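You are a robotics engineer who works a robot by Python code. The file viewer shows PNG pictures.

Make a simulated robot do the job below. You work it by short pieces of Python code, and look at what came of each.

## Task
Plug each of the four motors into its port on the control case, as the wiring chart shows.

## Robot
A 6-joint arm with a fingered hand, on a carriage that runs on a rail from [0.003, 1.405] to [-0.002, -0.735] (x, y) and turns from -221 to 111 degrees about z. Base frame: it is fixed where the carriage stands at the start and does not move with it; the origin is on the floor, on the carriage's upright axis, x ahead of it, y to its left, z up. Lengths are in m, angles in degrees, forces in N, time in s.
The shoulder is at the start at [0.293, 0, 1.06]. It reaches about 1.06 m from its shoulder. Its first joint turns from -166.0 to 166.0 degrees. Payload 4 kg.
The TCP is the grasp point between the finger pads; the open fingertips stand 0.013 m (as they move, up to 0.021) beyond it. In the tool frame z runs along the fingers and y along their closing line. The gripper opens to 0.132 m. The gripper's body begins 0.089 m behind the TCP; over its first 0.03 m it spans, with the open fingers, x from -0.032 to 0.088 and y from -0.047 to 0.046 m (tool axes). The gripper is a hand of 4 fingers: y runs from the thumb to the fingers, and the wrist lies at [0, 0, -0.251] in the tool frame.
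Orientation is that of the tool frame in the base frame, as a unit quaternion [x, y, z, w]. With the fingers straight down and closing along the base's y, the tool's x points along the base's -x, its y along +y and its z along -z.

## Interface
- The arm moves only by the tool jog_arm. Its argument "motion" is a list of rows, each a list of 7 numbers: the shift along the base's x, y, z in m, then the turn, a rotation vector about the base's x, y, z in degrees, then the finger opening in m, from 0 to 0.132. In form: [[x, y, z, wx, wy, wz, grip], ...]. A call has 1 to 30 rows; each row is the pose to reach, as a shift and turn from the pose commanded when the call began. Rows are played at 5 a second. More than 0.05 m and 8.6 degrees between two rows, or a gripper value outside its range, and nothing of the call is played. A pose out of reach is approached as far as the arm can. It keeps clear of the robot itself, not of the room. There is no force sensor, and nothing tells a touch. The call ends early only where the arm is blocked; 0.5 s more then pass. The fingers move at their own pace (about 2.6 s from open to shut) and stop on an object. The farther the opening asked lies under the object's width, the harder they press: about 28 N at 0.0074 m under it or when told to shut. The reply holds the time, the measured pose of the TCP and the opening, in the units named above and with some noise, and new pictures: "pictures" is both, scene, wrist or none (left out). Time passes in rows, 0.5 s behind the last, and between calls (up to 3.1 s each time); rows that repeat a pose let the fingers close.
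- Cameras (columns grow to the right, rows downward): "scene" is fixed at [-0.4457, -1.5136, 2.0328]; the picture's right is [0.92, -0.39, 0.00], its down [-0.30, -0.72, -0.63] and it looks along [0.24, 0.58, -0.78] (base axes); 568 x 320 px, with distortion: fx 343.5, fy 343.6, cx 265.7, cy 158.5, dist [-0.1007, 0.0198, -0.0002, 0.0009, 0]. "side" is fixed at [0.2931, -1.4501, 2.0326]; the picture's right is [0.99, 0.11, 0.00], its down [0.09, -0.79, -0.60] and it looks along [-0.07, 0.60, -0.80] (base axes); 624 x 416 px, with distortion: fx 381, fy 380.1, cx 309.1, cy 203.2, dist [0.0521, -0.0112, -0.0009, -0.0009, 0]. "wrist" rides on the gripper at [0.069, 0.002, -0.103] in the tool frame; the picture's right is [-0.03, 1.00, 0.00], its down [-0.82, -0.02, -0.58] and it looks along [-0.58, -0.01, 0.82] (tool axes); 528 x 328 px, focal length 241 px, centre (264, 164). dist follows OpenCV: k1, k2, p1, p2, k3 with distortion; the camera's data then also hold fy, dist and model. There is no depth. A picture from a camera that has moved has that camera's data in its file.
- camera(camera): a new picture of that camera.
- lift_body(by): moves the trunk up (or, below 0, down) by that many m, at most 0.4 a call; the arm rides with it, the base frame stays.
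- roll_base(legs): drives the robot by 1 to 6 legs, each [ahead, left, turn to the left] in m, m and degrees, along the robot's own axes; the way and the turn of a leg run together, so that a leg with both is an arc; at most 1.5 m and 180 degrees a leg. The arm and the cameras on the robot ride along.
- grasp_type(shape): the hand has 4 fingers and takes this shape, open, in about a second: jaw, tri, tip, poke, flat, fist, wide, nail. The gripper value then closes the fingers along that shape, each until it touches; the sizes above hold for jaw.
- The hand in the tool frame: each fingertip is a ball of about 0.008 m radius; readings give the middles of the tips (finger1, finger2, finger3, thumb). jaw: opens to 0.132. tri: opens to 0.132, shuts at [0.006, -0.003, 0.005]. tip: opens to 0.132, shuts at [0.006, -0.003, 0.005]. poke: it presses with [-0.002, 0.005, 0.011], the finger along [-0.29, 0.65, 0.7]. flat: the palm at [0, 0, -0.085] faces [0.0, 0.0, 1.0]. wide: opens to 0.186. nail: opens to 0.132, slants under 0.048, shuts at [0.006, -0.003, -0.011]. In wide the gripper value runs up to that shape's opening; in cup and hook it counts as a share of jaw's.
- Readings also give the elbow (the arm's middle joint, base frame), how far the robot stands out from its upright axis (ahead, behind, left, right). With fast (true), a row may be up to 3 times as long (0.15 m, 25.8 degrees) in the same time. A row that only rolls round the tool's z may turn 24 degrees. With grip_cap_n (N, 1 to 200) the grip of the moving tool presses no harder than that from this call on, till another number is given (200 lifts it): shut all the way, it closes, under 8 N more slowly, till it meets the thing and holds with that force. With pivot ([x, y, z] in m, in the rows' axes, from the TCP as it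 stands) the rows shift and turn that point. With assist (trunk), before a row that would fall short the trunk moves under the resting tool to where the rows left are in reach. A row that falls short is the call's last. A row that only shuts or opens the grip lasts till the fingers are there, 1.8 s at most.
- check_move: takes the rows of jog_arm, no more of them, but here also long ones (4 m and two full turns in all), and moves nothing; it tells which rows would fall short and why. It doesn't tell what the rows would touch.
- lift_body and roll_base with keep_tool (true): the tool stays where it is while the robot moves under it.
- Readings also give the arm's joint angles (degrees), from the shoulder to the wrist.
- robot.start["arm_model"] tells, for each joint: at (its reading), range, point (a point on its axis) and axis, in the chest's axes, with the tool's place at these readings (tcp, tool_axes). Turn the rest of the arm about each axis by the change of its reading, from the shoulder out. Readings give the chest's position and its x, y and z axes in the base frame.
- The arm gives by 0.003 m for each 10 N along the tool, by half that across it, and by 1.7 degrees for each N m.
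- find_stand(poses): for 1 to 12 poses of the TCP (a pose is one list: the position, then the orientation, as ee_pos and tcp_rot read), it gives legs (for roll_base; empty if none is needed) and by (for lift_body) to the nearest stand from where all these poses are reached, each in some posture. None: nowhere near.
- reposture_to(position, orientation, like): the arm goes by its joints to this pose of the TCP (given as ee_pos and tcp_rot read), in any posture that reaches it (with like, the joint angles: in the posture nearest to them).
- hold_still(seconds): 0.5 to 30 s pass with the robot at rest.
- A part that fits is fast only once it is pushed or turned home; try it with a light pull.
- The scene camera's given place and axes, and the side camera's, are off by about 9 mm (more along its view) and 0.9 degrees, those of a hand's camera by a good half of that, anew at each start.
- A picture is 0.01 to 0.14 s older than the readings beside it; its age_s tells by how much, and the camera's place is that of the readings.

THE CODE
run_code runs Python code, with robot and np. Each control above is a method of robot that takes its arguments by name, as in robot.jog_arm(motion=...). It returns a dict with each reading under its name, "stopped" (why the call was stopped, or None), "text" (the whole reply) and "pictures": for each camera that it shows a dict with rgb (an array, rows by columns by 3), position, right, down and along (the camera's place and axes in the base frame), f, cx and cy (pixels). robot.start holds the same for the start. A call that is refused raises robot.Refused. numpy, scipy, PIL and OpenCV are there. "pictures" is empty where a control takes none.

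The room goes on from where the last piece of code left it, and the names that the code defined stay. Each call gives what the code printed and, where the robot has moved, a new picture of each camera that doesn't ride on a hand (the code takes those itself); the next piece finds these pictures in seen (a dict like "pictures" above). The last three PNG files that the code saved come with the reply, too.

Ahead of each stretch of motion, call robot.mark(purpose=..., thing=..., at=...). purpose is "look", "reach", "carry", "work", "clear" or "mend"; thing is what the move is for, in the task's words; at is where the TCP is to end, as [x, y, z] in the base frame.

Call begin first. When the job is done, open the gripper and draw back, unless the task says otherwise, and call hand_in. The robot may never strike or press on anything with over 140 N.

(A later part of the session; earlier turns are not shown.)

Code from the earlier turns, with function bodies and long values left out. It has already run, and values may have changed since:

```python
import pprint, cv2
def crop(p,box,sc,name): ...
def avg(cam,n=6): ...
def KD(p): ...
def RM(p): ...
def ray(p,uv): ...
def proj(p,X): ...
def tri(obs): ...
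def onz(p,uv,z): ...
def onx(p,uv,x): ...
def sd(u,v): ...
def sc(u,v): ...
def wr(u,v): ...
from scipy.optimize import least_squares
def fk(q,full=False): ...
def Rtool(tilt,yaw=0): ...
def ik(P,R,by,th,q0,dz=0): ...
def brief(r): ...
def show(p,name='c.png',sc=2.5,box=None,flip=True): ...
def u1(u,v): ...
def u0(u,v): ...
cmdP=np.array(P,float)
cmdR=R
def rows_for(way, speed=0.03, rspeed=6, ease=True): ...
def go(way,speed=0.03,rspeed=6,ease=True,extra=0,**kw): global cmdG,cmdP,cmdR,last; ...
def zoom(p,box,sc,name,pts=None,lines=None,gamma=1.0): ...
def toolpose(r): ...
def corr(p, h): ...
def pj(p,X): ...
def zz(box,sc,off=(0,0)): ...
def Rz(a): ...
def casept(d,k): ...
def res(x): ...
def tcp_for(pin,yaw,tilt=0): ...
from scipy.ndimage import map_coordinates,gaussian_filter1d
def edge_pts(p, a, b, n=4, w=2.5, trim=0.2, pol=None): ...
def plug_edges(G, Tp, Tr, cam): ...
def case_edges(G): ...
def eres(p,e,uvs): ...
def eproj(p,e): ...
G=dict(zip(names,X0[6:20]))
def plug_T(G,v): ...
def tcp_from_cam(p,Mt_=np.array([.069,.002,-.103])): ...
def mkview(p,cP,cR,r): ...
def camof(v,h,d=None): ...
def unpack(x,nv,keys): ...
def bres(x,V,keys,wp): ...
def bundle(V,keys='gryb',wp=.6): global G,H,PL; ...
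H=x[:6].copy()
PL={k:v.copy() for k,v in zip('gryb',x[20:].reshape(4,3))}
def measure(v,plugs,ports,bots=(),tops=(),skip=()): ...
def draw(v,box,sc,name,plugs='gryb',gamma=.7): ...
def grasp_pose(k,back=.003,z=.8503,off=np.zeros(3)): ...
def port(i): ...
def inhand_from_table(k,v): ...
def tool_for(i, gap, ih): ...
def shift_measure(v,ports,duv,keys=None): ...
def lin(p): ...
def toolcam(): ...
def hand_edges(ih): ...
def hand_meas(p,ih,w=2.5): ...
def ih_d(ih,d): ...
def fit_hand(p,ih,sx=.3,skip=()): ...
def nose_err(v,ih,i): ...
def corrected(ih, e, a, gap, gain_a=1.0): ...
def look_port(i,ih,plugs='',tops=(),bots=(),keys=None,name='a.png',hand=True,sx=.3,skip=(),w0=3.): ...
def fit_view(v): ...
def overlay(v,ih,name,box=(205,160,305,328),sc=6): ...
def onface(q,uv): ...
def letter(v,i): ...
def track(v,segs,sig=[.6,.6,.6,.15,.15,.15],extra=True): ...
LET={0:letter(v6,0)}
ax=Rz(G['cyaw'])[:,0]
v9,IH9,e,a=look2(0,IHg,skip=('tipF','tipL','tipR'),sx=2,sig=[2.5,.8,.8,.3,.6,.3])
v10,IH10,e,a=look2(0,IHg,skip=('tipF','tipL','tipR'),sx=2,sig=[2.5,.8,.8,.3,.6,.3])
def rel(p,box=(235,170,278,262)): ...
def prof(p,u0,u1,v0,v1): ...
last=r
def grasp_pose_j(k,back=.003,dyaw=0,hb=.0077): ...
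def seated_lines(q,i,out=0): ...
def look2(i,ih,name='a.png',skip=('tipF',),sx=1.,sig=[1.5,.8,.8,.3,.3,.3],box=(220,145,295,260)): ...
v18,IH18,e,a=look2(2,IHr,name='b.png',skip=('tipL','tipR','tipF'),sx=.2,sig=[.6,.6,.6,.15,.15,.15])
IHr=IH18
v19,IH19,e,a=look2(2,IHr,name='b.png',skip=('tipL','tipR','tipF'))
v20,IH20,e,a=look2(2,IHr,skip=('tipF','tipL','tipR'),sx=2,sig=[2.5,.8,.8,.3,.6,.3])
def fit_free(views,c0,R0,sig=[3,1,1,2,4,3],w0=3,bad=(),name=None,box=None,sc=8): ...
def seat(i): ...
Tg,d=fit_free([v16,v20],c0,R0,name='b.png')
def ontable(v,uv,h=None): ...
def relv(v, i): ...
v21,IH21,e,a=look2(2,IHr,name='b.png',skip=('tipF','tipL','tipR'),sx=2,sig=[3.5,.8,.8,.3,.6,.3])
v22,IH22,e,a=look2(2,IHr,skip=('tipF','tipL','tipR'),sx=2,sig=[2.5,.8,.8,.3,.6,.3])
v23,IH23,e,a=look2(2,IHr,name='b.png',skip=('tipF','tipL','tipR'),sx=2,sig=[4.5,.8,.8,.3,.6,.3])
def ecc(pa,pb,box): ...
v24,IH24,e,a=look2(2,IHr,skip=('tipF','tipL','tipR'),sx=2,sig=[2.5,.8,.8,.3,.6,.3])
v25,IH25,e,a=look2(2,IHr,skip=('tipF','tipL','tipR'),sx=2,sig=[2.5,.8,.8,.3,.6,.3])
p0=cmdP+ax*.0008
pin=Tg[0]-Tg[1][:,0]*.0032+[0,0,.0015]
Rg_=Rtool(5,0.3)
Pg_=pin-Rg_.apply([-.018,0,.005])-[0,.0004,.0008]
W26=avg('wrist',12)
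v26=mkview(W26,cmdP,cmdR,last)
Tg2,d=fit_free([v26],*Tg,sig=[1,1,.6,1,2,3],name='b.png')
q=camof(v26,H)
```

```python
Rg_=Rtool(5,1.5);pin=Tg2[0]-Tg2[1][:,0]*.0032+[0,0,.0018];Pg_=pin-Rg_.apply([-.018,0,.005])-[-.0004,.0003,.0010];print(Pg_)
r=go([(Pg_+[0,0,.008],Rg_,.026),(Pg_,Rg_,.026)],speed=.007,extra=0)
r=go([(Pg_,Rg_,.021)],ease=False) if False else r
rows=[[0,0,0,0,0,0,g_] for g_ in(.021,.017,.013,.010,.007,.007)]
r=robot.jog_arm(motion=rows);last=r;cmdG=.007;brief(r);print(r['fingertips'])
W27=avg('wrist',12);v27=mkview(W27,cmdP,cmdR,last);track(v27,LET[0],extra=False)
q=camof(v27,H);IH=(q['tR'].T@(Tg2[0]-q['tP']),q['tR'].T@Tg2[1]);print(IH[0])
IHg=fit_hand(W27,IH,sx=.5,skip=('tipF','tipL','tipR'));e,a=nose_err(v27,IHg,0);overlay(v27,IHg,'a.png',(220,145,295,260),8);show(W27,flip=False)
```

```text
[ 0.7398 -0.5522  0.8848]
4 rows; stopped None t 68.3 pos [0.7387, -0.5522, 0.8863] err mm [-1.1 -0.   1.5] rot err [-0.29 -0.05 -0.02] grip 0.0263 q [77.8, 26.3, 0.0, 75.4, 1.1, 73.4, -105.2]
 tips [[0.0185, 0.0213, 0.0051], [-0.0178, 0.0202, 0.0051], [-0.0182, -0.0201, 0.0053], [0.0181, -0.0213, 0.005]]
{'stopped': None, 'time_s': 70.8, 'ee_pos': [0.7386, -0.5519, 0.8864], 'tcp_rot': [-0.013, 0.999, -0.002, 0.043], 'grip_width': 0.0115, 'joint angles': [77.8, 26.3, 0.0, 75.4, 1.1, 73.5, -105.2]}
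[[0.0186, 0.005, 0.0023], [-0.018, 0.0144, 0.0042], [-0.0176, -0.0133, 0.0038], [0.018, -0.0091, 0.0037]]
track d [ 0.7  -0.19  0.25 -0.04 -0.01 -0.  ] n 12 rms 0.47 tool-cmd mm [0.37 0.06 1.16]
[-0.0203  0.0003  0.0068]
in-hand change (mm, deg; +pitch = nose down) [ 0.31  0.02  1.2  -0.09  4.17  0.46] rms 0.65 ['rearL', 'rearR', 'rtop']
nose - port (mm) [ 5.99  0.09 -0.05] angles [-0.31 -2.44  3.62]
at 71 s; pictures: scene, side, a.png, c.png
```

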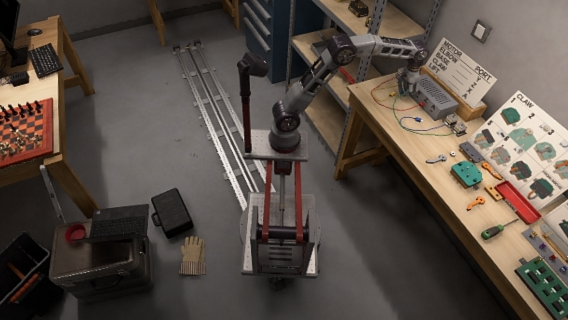

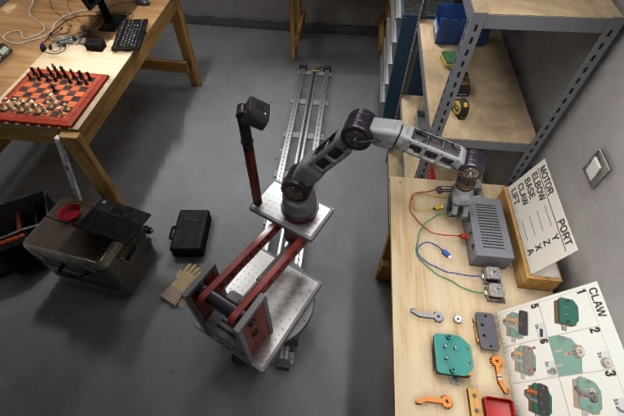

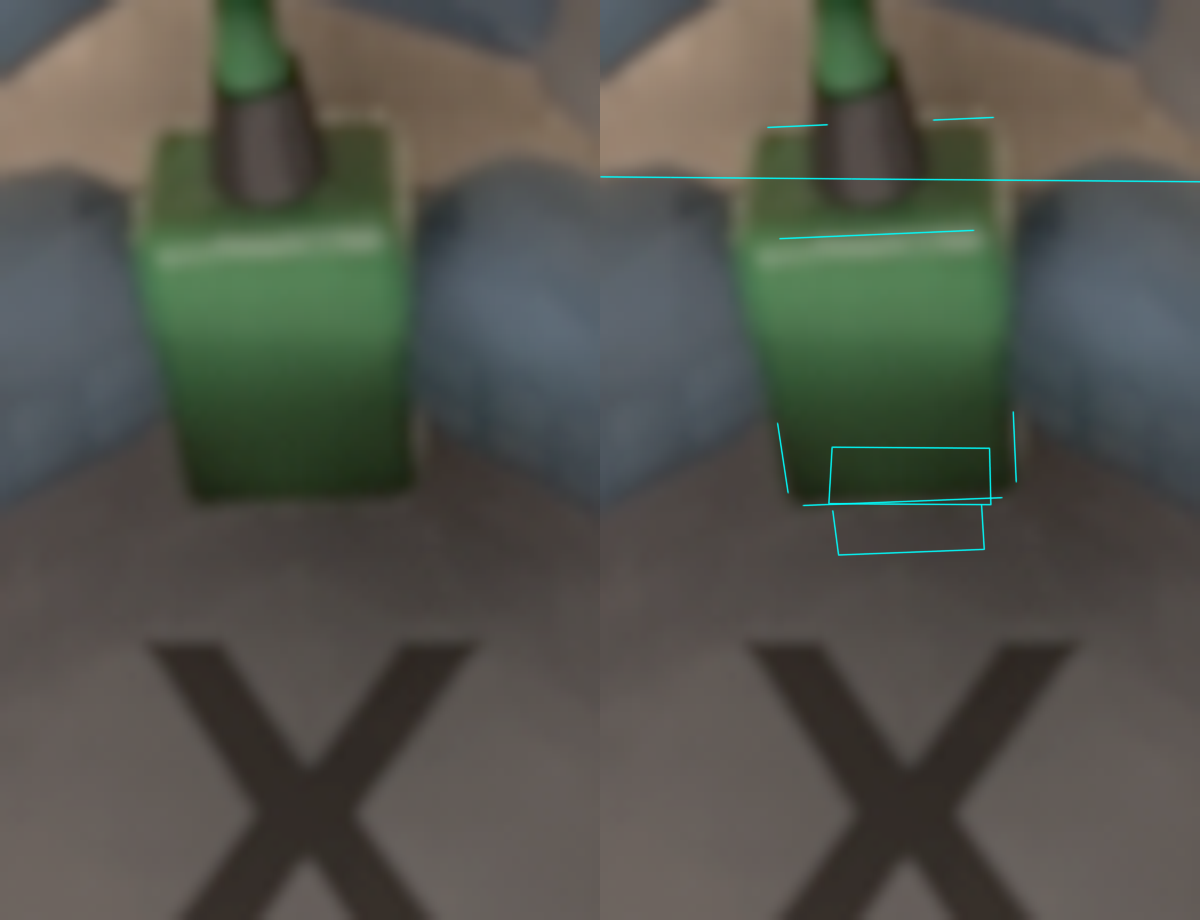

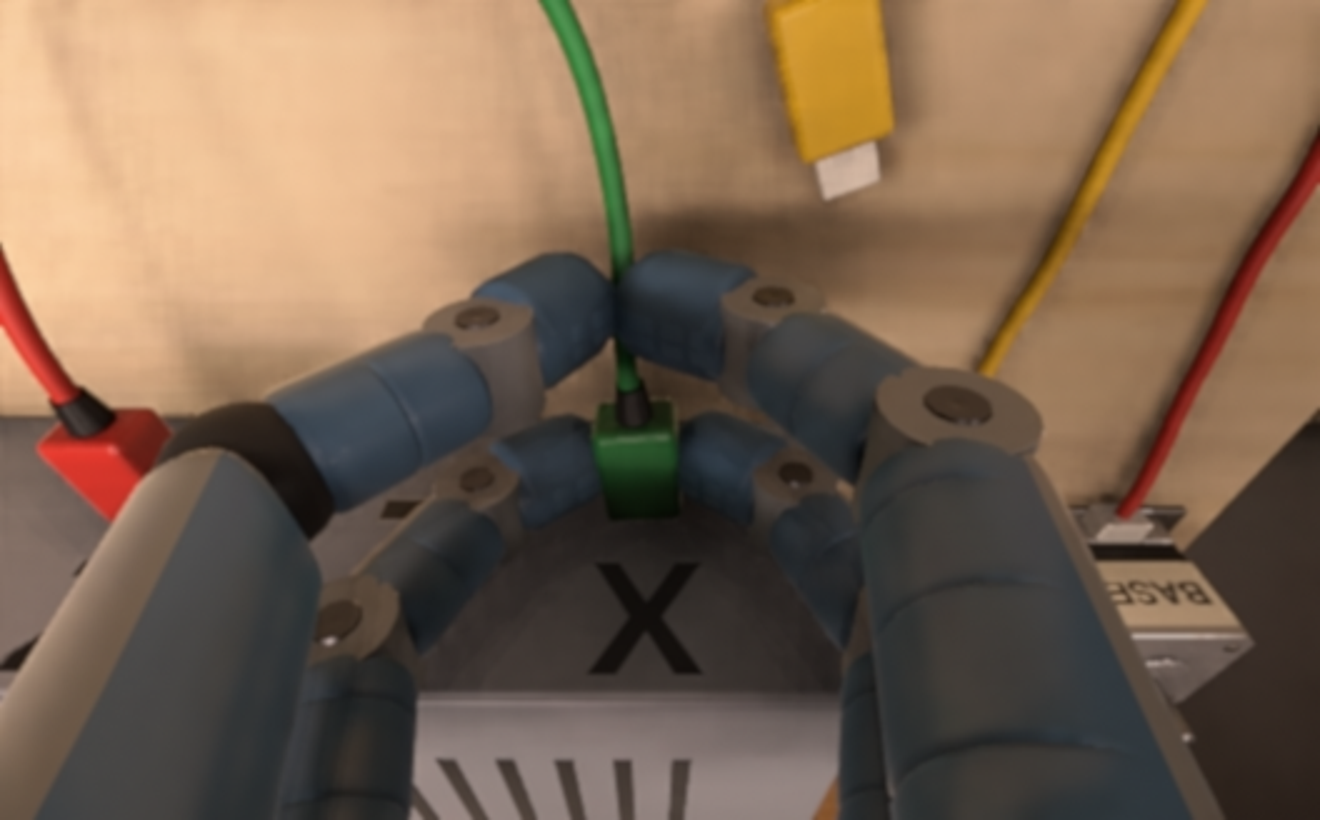

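```python
Pn,Rn=corrected(IHg,np.array([5.99,0,0])*1e-3,np.array([0,-4.2,3.2]),-.0064)
robot.mark(purpose='work',thing='plug of the CLAW motor (green), home into port X',at=[float(a) for a in Pn+ax*.003])
r=go([(Pn,Rn,.007),(Pn+ax*.0035,Rn,.007)],speed=.002,rspeed=2,extra=0)
v28,IH28,e,a=look2(0,IHg,name='b.png',skip=('tipF','tipL','tipR'),sx=2,sig=[3.5,.8,.8,.3,.6,.3])
r=go([(cmdP+ax*.0045,cmdR,.007)],speed=.0015,extra=1)
v29,IH29,e,a=look2(0,IH28,skip=('tipF','tipL','tipR'),sx=2,sig=[4.5,.8,.8,.3,.6,.3])
print('plug',ecc(v29['img'],v28['img'],(242,150,266,176)),'letter',ecc(v29['img'],v28['img'],(228,214,282,262)))
```

```text
6 rows; stopped None t 72.5 pos [0.7411, -0.5495, 0.8891] err mm [-2.9  0.3  1.2] rot err [-0.12  0.23  0.1 ] grip 0.0091 q [77.1, 29.3, 0.0, 70.0, 0.0, 80.1, -101.2]
 tips [[0.0178, 0.0051, 0.0032], [-0.0177, 0.0144, 0.0049], [-0.018, -0.0126, 0.005], [0.0182, -0.0086, 0.004]]
track d [-0.13 -0.07 -0.   -0.08 -0.25  0.06] n 12 rms 0.76 tool-cmd mm [-1.83 -0.04  0.69]
in-hand change (mm, deg; +pitch = nose down) [-1.2  -0.   -0.23 -0.03 -0.76  0.15] rms 0.23 ['rearL', 'rearR', 'rtop']
nose - port (mm) [ 6.52  0.12 -0.32] angles [-0.22  0.86  0.71]
5 rows; stopped None t 74.0 pos [0.7442, -0.5485, 0.8886] err mm [-4.3  1.4  0.7] rot err [-0.12  0.23  0.1 ] grip 0.0087 q [77.0, 29.8, 0.0, 69.1, 0.0, 80.5, -101.0]
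 tips [[0.0178, 0.0051, 0.0032], [-0.0176, 0.0154, 0.005], [-0.018, -0.014, 0.0057], [0.0194, -0.0099, 0.0048]]
track d [-0.43 -0.14 -0.02 -0.11 -0.27  0.24] n 12 rms 0.57 tool-cmd mm [-2.86  0.52  0.66]
in-hand change (mm, deg; +pitch = nose down) [-1.18 -0.   -0.19 -0.01 -0.19  0.06] rms 0.21 ['rearL', 'rearR', 'rtop']
nose - port (mm) [ 8.79  0.77 -0.46] angles [-0.23  0.68  0.9 ]
plug [-0.23  2.12] letter [1.73 4.32]
at 74 s; pictures: scene, side, b.png, a.png
```

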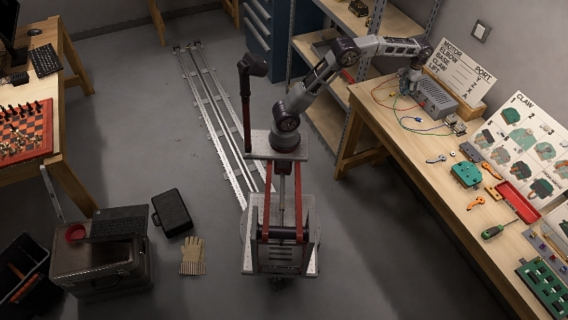

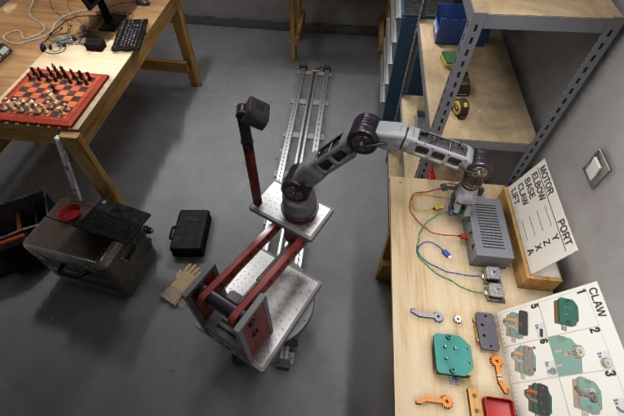

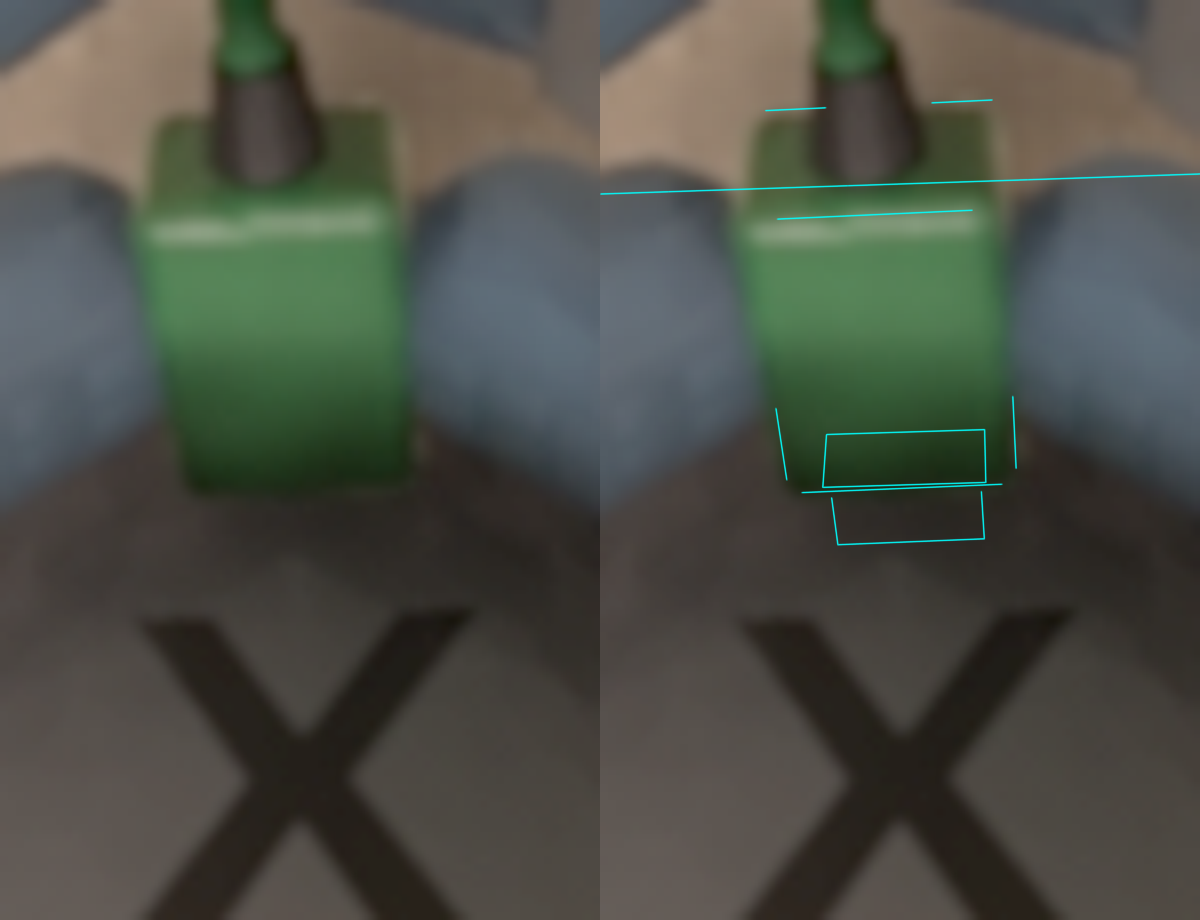

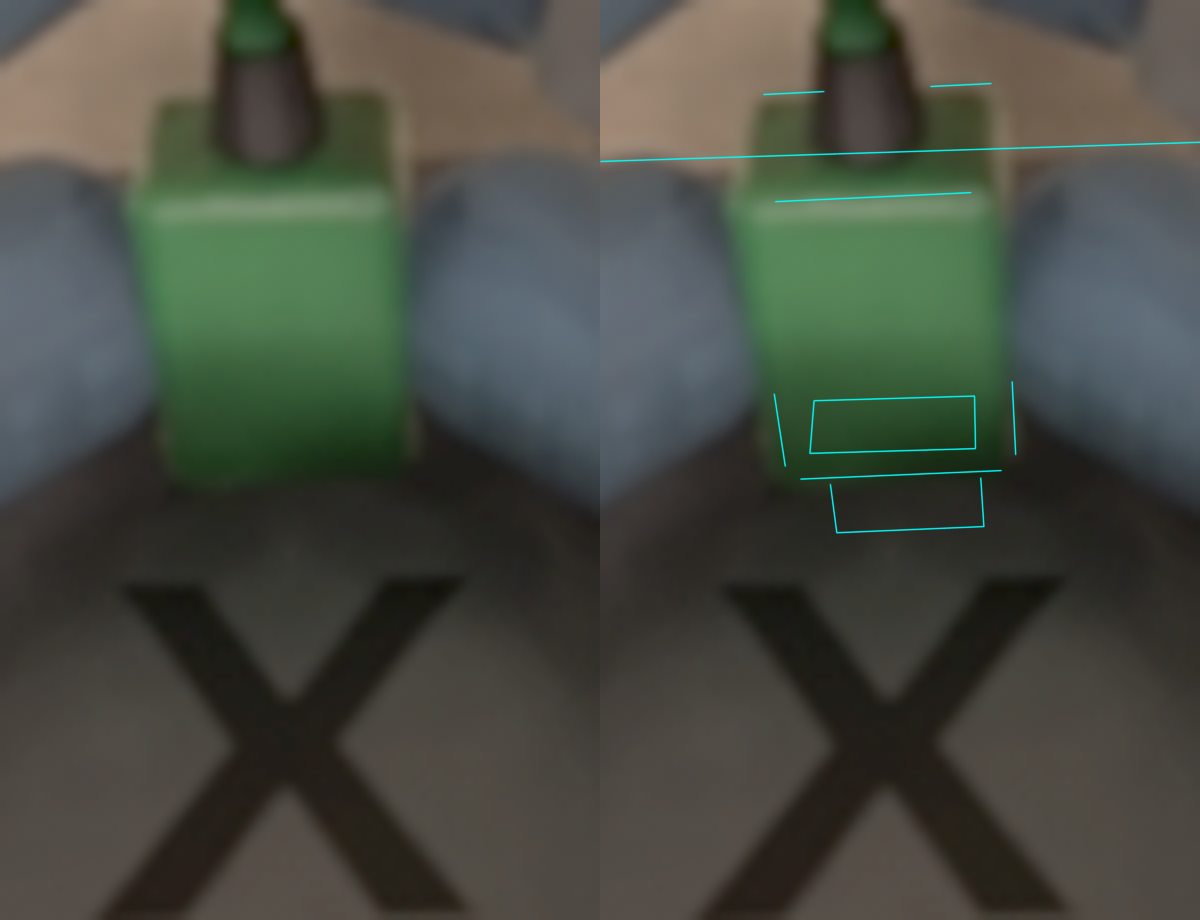

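```python
r=go([(cmdP+ax*.002,cmdR,.007)],speed=.001,extra=1)
v30,IH30,e,a=look2(0,IH29,name='b.png',skip=('tipF','tipL','tipR'),sx=2,sig=[5,.8,.8,.3,.6,.3])
def cmp(v0,v1,pb=(242,148,266,174),lb=(228,212,282,260)):
    a=ecc(v0['img'],v1['img'],pb);b=ecc(v0['img'],v1['img'],lb);print('plug',a,'letter',b,'deeper by px',round(a[1]-b[1]*.87,2));return a[1]-b[1]*.87
d_=cmp(v29,v30)
off=(camof(v30,H)['tP']-cmdP)@ax;print(off)
if abs(d_)<.5 and off<-.004:
    r=go([(cmdP+ax*(off+.0002-.002),cmdR,.007)],speed=.002,extra=1)
    v31,IH31,e,a=look2(0,IH29,skip=('tipF','tipL','tipR'),sx=2,sig=[2.5,.8,.8,.3,.6,.3]);cmp(v30,v31)
```

```text
4 rows; stopped None t 74.9 pos [0.7458, -0.5499, 0.8868] err mm [-4.7 -0.  -1.1] rot err [-0.12  0.23  0.1 ] grip 0.0085 q [76.9, 30.2, 0.0, 68.6, 0.0, 80.7, -101.1]
 tips [[0.0178, 0.0051, 0.0032], [-0.0176, 0.0154, 0.005], [-0.018, -0.014, 0.0057], [0.0194, -0.0099, 0.0048]]
track d [-0.75  0.17  0.25 -0.12 -0.22  0.14] n 12 rms 0.69 tool-cmd mm [-3.09  0.49  0.42]
in-hand change (mm, deg; +pitch = nose down) [-1.43  0.   -0.22  0.04 -0.52 -0.24] rms 0.26 ['rearL', 'rearR', 'rtop']
nose - port (mm) [ 9.13  0.6  -0.74] angles [-0.22  0.2   0.62]
plug [-0.11 -2.3 ] letter [-0.18 -1.83] deeper by px -0.71
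-0.0030921575438106553
at 75 s; pictures: scene, side, b.png
```

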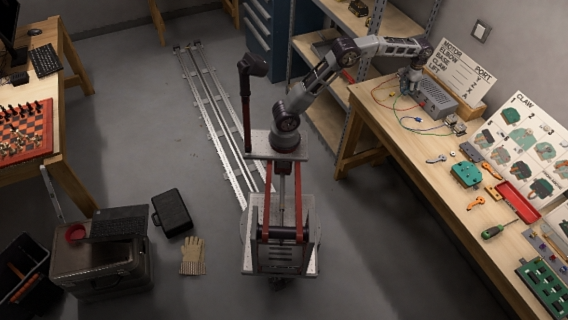

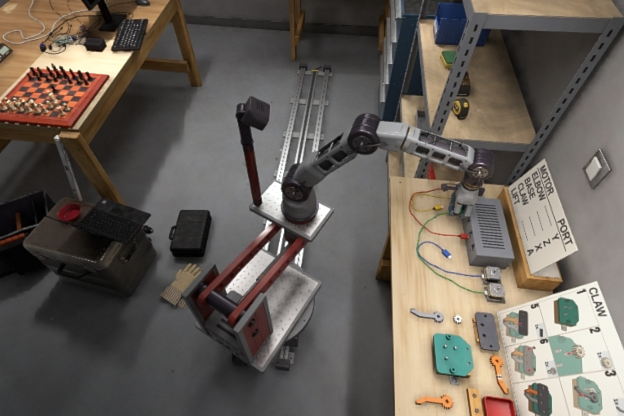

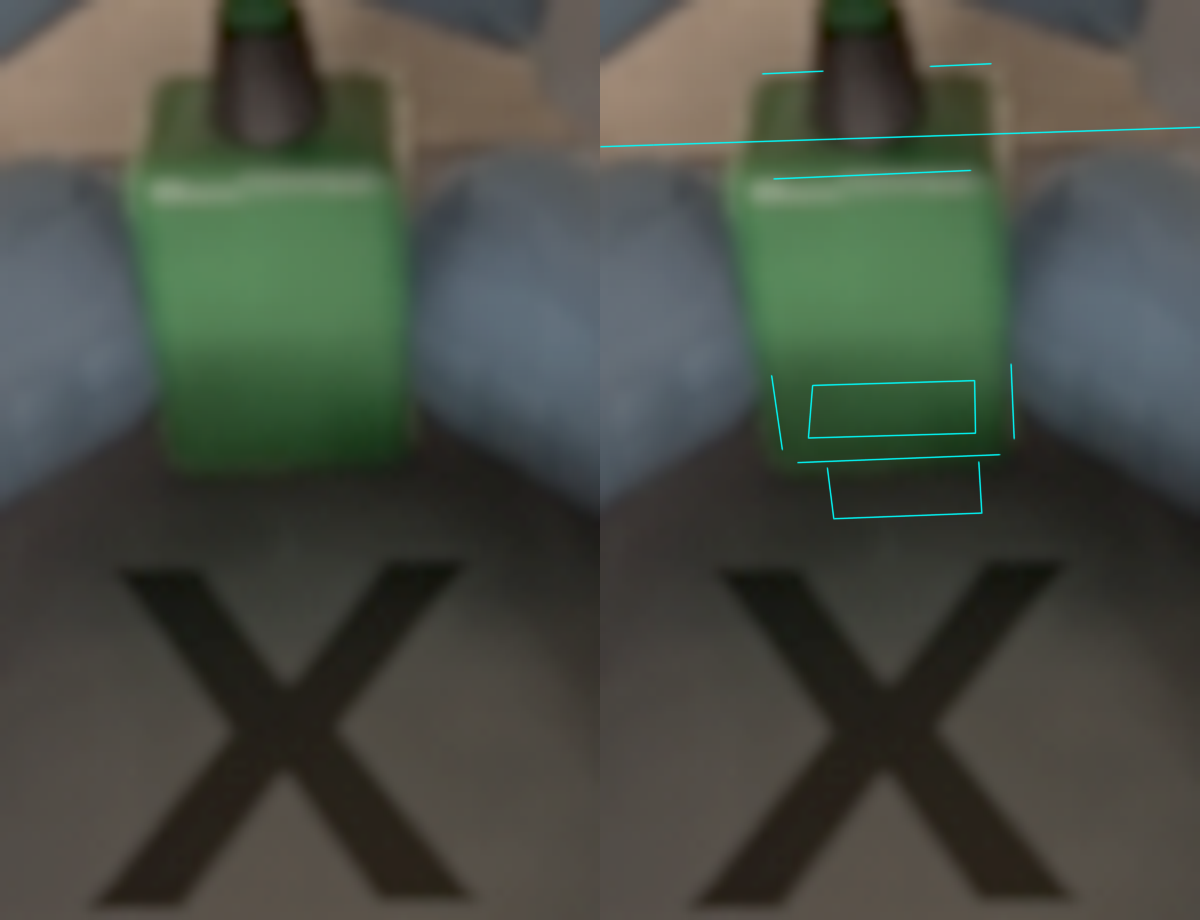

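```python
r=go([(cmdP-ax*.0048,cmdR,.007)],speed=.002,extra=1)
v31,IH31,e,a=look2(0,IH30,skip=('tipF','tipL','tipR'),sx=2,sig=[2.5,.8,.8,.3,.6,.3])
def cmp(v0,v1,pb=(242,148,266,174),lb=(228,212,282,260),tb=None):
    a=ecc(v0['img'],v1['img'],pb);b=ecc(v0['img'],v1['img'],lb);c=ecc(v0['img'],v1['img'],(200,290,300,313));print('plug',a,'letter',b,'vents',c,'table',ecc(v0['img'],v1['img'],tb) if tb else '')
cmp(v30,v31,tb=(305,15,370,75));cmp(v30,v29,tb=(305,15,370,75));show(v31['img'],flip=False)
```

```text
4 rows; stopped None t 75.8 pos [0.745, -0.5497, 0.8887] err mm [-0.7  0.1  0.8] rot err [-0.13 -0.11  0.1 ] grip 0.0084 q [77.0, 29.7, 0.0, 69.3, 0.1, 80.2, -101.0]
 tips [[0.0181, 0.0065, 0.0023], [-0.0185, 0.0141, 0.0068], [-0.018, -0.014, 0.0057], [0.0194, -0.0099, 0.0048]]
track d [ 0.5   0.53  0.1  -0.1  -0.35  0.1 ] n 12 rms 1.08 tool-cmd mm [0.24 0.47 0.74]
in-hand change (mm, deg; +pitch = nose down) [ 0.9   0.    0.17 -0.02  0.67  0.11] rms 0.21 ['rearL', 'rearR', 'rtop']
nose - port (mm) [ 8.59  0.6  -0.28] angles [-0.25  0.55  0.66]
plug [0.22 1.66] letter [0.3  1.28] vents [0.53 0.52] table [-0.38  2.41]
plug [0.08 2.3 ] letter [0.18 1.84] vents [0.44 0.87] table [-1.03  3.9 ]
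at 76 s; pictures: scene, side, a.png, c.png
```

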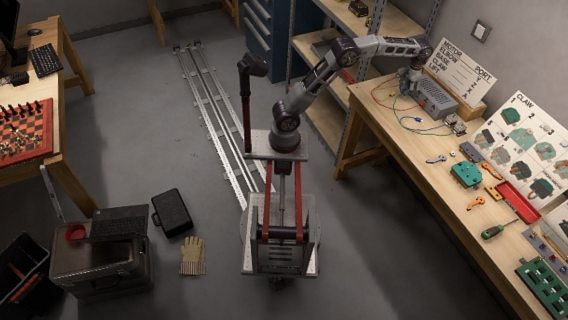

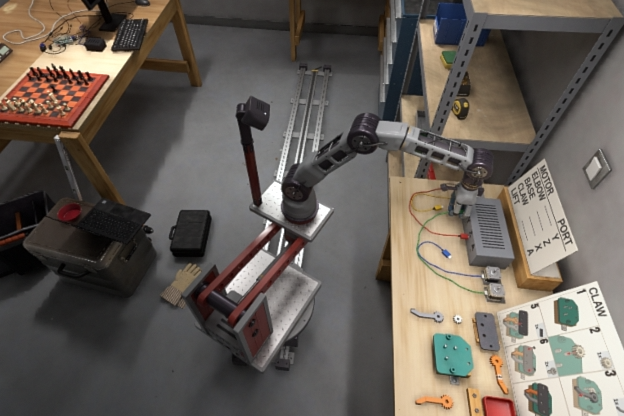

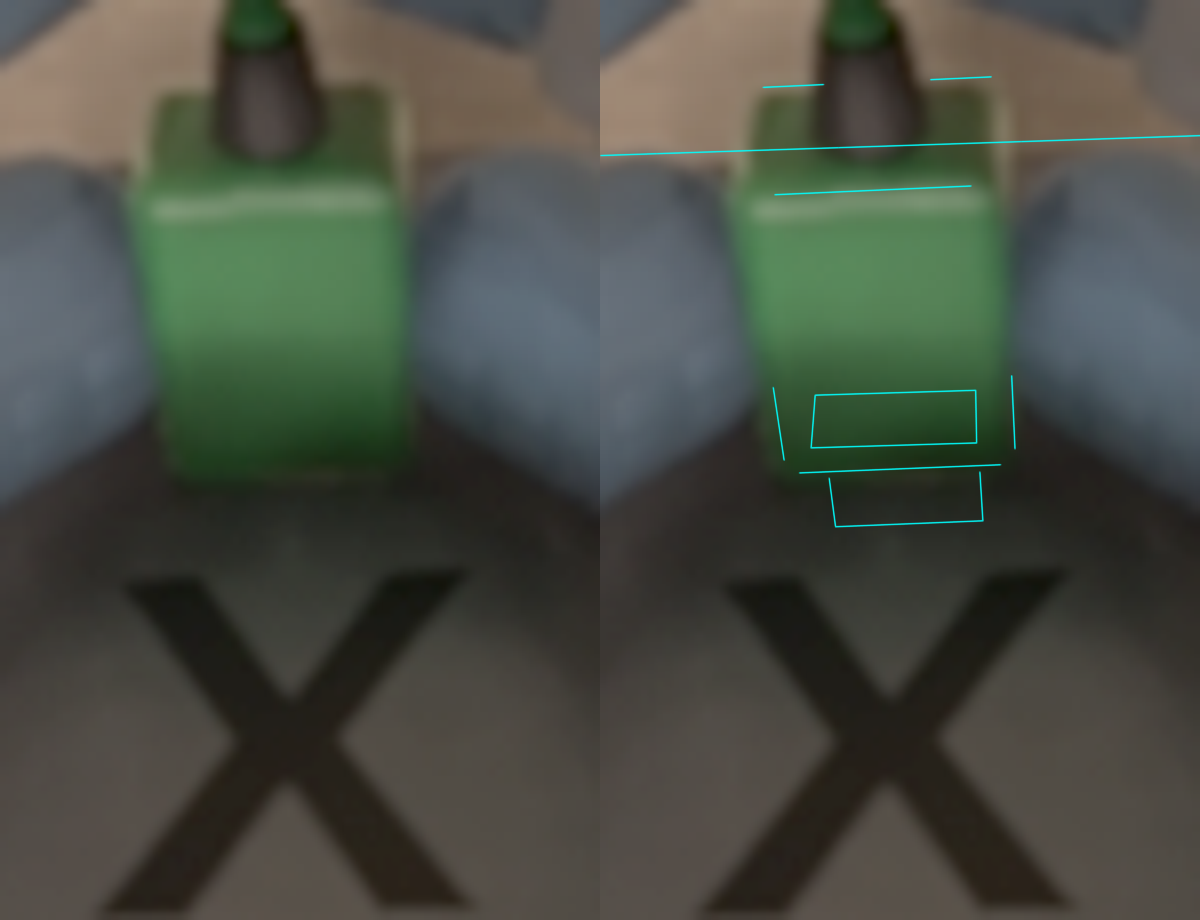

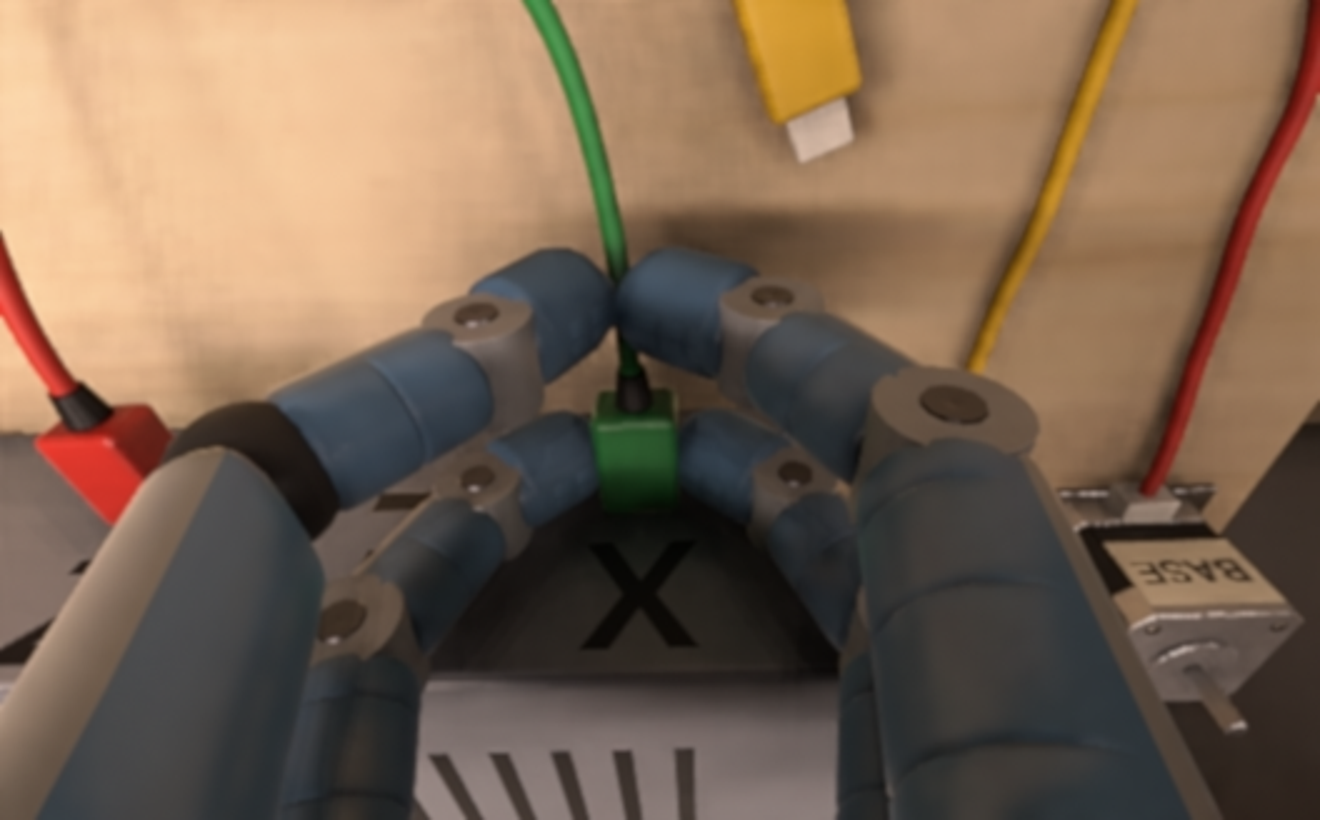

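```python
robot.mark(purpose='clear',thing='plug of the CLAW motor (green)',at=[.735,-.552,.912])
p0=cmdP+ax*.0008
r=go([(p0,cmdR,.027),(p0+[-.003,0,.013],cmdR,.027),(p0+[-.010,-.004,.026],Rtool(0,-2),.027)],speed=.013)
PL['b']=np.array([699.9,-719.5,-47.3])
Pq,Rq=grasp_pose_j('b',.0032,0);print(Pq)
robot.mark(purpose='reach',thing='plug of the ELBOW motor (blue)',at=[float(a) for a in Pq])
r=go([([.712,-.60,.918],Rtool(0,-14),.027),([Pq[0]+.002,Pq[1]+.02,.912],Rtool(0,-43),.027),([Pq[0],Pq[1],.895],Rq,.027)],speed=.025,extra=1)
W32=avg('wrist',12);v32=mkview(W32,cmdP,cmdR,last);draw(v32,(60,0,500,328),3,'a.png',plugs='b')
S2=avg('side',6);crop(S2,(390,170,510,300),8,'b.png')
```

```text
5 rows; stopped None t 78.0 pos [0.7348, -0.5539, 0.9139] err mm [-1.7 -0.1  0. ] rot err [ 0.23 -0.12 -0.18] grip 0.0261 q [77.7, 28.6, 0.0, 67.2, 0.2, 83.9, -101.2]
 tips [[0.0174, 0.0217, 0.0057], [-0.0174, 0.0226, 0.0049], [-0.0179, -0.0211, 0.005], [0.0184, -0.0208, 0.0053]]
[ 0.6855 -0.7039  0.8634]
11 rows; stopped None t 80.6 pos [0.6848, -0.7035, 0.8936] err mm [-0.7  0.4 -1.4] rot err [ 0.16 -0.2   0.17] grip 0.0261 q [92.2, 29.7, 0.0, 68.5, 0.2, 81.7, -70.7]
 tips [[0.0174, 0.0217, 0.0057], [-0.0174, 0.0226, 0.0049], [-0.0179, -0.0211, 0.005], [0.0184, -0.0208, 0.0053]]
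at 81 s; pictures: scene, side, a.png, b.png
```

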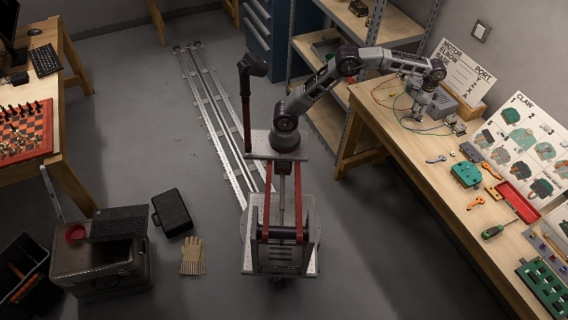

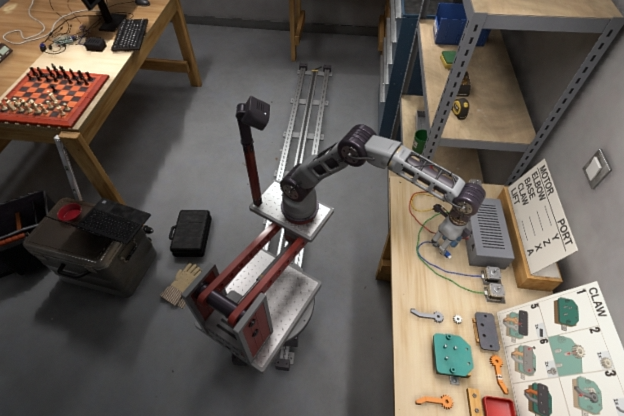

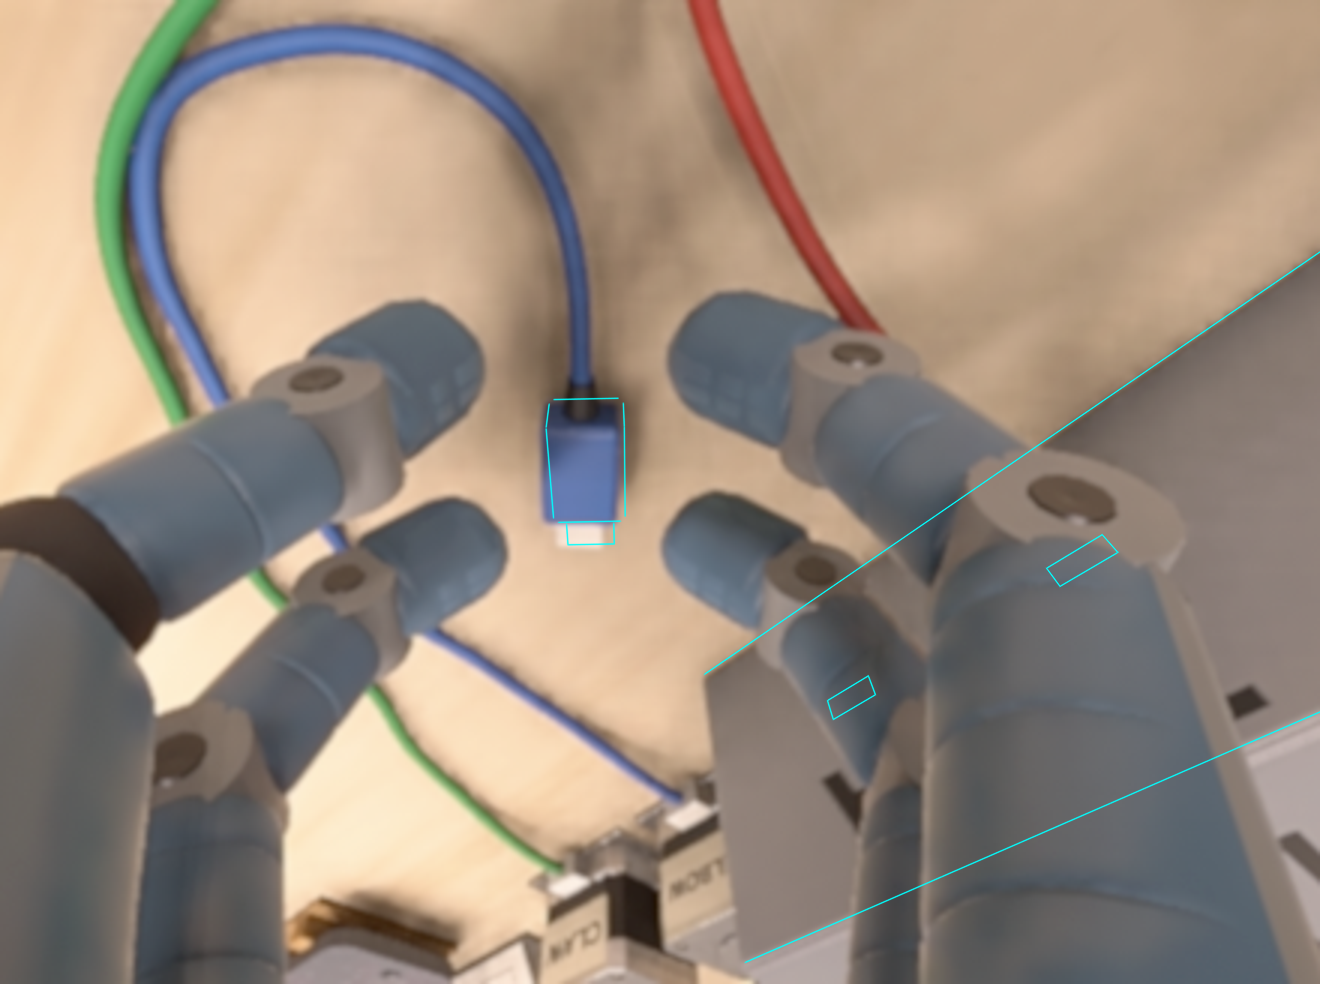

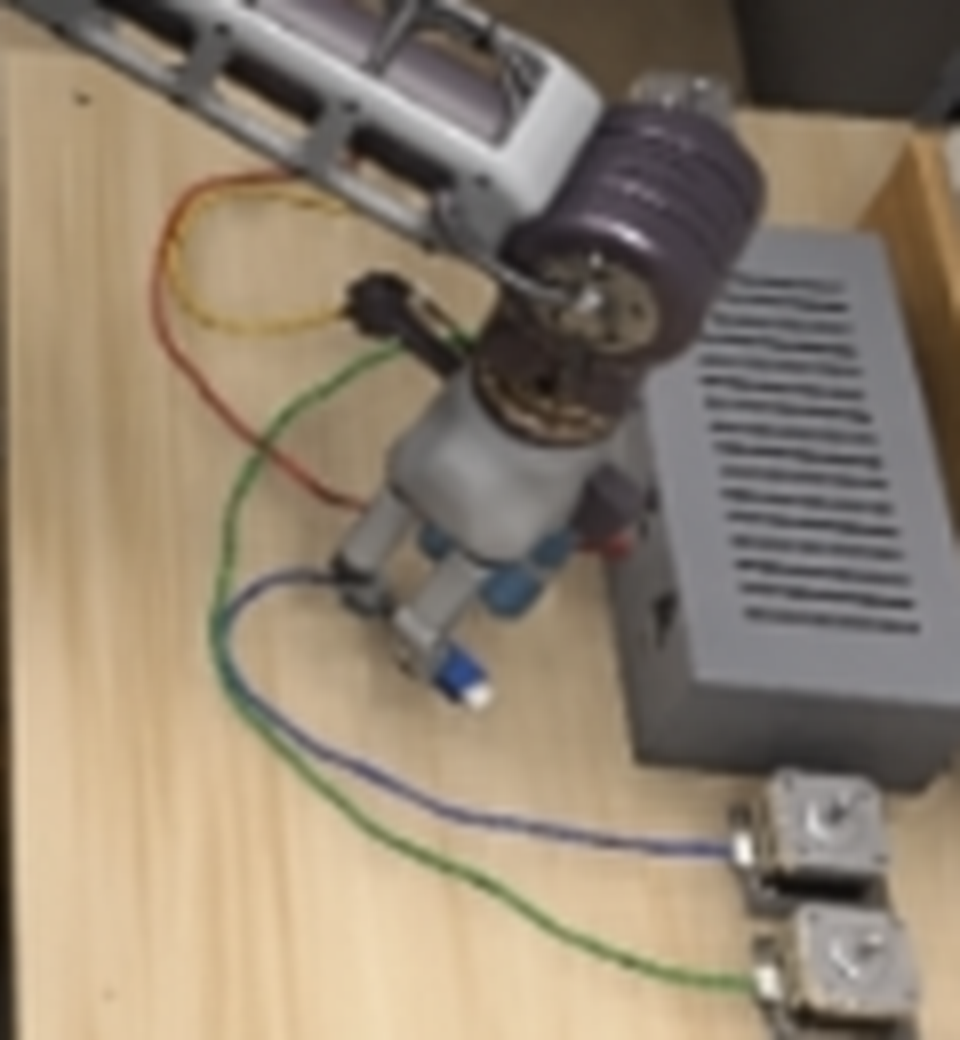

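```python
def refit_plug(k,v,name=None,w0=4):
    c,Rk=plug_T(G,PL[k])
    T,d=fit_free([v],c,Rk,sig=[4,4,.05,.1,.1,8],w0=w0);PL[k]=np.array([T[0][0]*1e3,T[0][1]*1e3,np.degrees(np.arctan2(T[1][1,0],T[1][0,0]))])
    for it in range(2):
        ob0=v['obs'];measure(v,k,[]);ob=v['obs'];v['obs']=ob0;q=camof(v,H)
        f=lambda x:np.concatenate([eres(q,plug_edges(G,*plug_T(G,x),q['position'])[key],u)/(sg if key[0]=='t' else 2*sg) for _,key,u,sg in ob]+[(x-PL[k])/3])
        PL[k]=least_squares(f,PL[k],loss='cauchy').x
    print(k,PL[k],'in tool',inhand_from_table(k,v)[0])
refit_plug('b',v32);draw(v32,(215,115,295,200),8,'b.png',plugs='b')
offs=camof(v32,H)['tP']-cmdP;print(offs);offs[2]=0
Pa,Ra=grasp_pose_j('b',.0034,5);Pa+=-offs+[0,0,-.0007]-Ra.apply([0,.001,0])
r=go([(Pa+[0,0,.012],Ra,.027),(Pa,Ra,.027)],speed=.008,extra=0)
W33=avg('wrist',10);v33=mkview(W33,cmdP,cmdR,last);refit_plug('b',v33,w0=3);draw(v33,(60,0,500,328),3,'a.png',plugs='b')
```

```text
free fit d [ 0.7  -1.47  0.   -0.    0.   -1.88] n 28 med 0.31
b [ 699.2195 -721.2054  -50.3458] in tool [-0.0225 -0.0023  0.0378]
[ 0.      0.0008 -0.0005]
6 rows; stopped None t 82.1 pos [0.6838, -0.7067, 0.8641] err mm [0.1 0.6 1.4] rot err [ 0.23 -0.34  0.06] grip 0.0264 q [92.6, 30.1, 0.0, 72.4, 0.2, 77.4, -73.0]
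 tips [[0.018, 0.0221, 0.0053], [-0.0174, 0.0226, 0.0049], [-0.0179, -0.0211, 0.005], [0.0184, -0.0208, 0.0053]]
free fit d [-2.03 -0.37 -0.    0.    0.   -0.16] n 28 med 0.27
b [ 697.6757 -719.8759  -50.2213] in tool [-0.0193  0.001   0.0072]
at 82 s; pictures: scene, side, b.png, a.png
```

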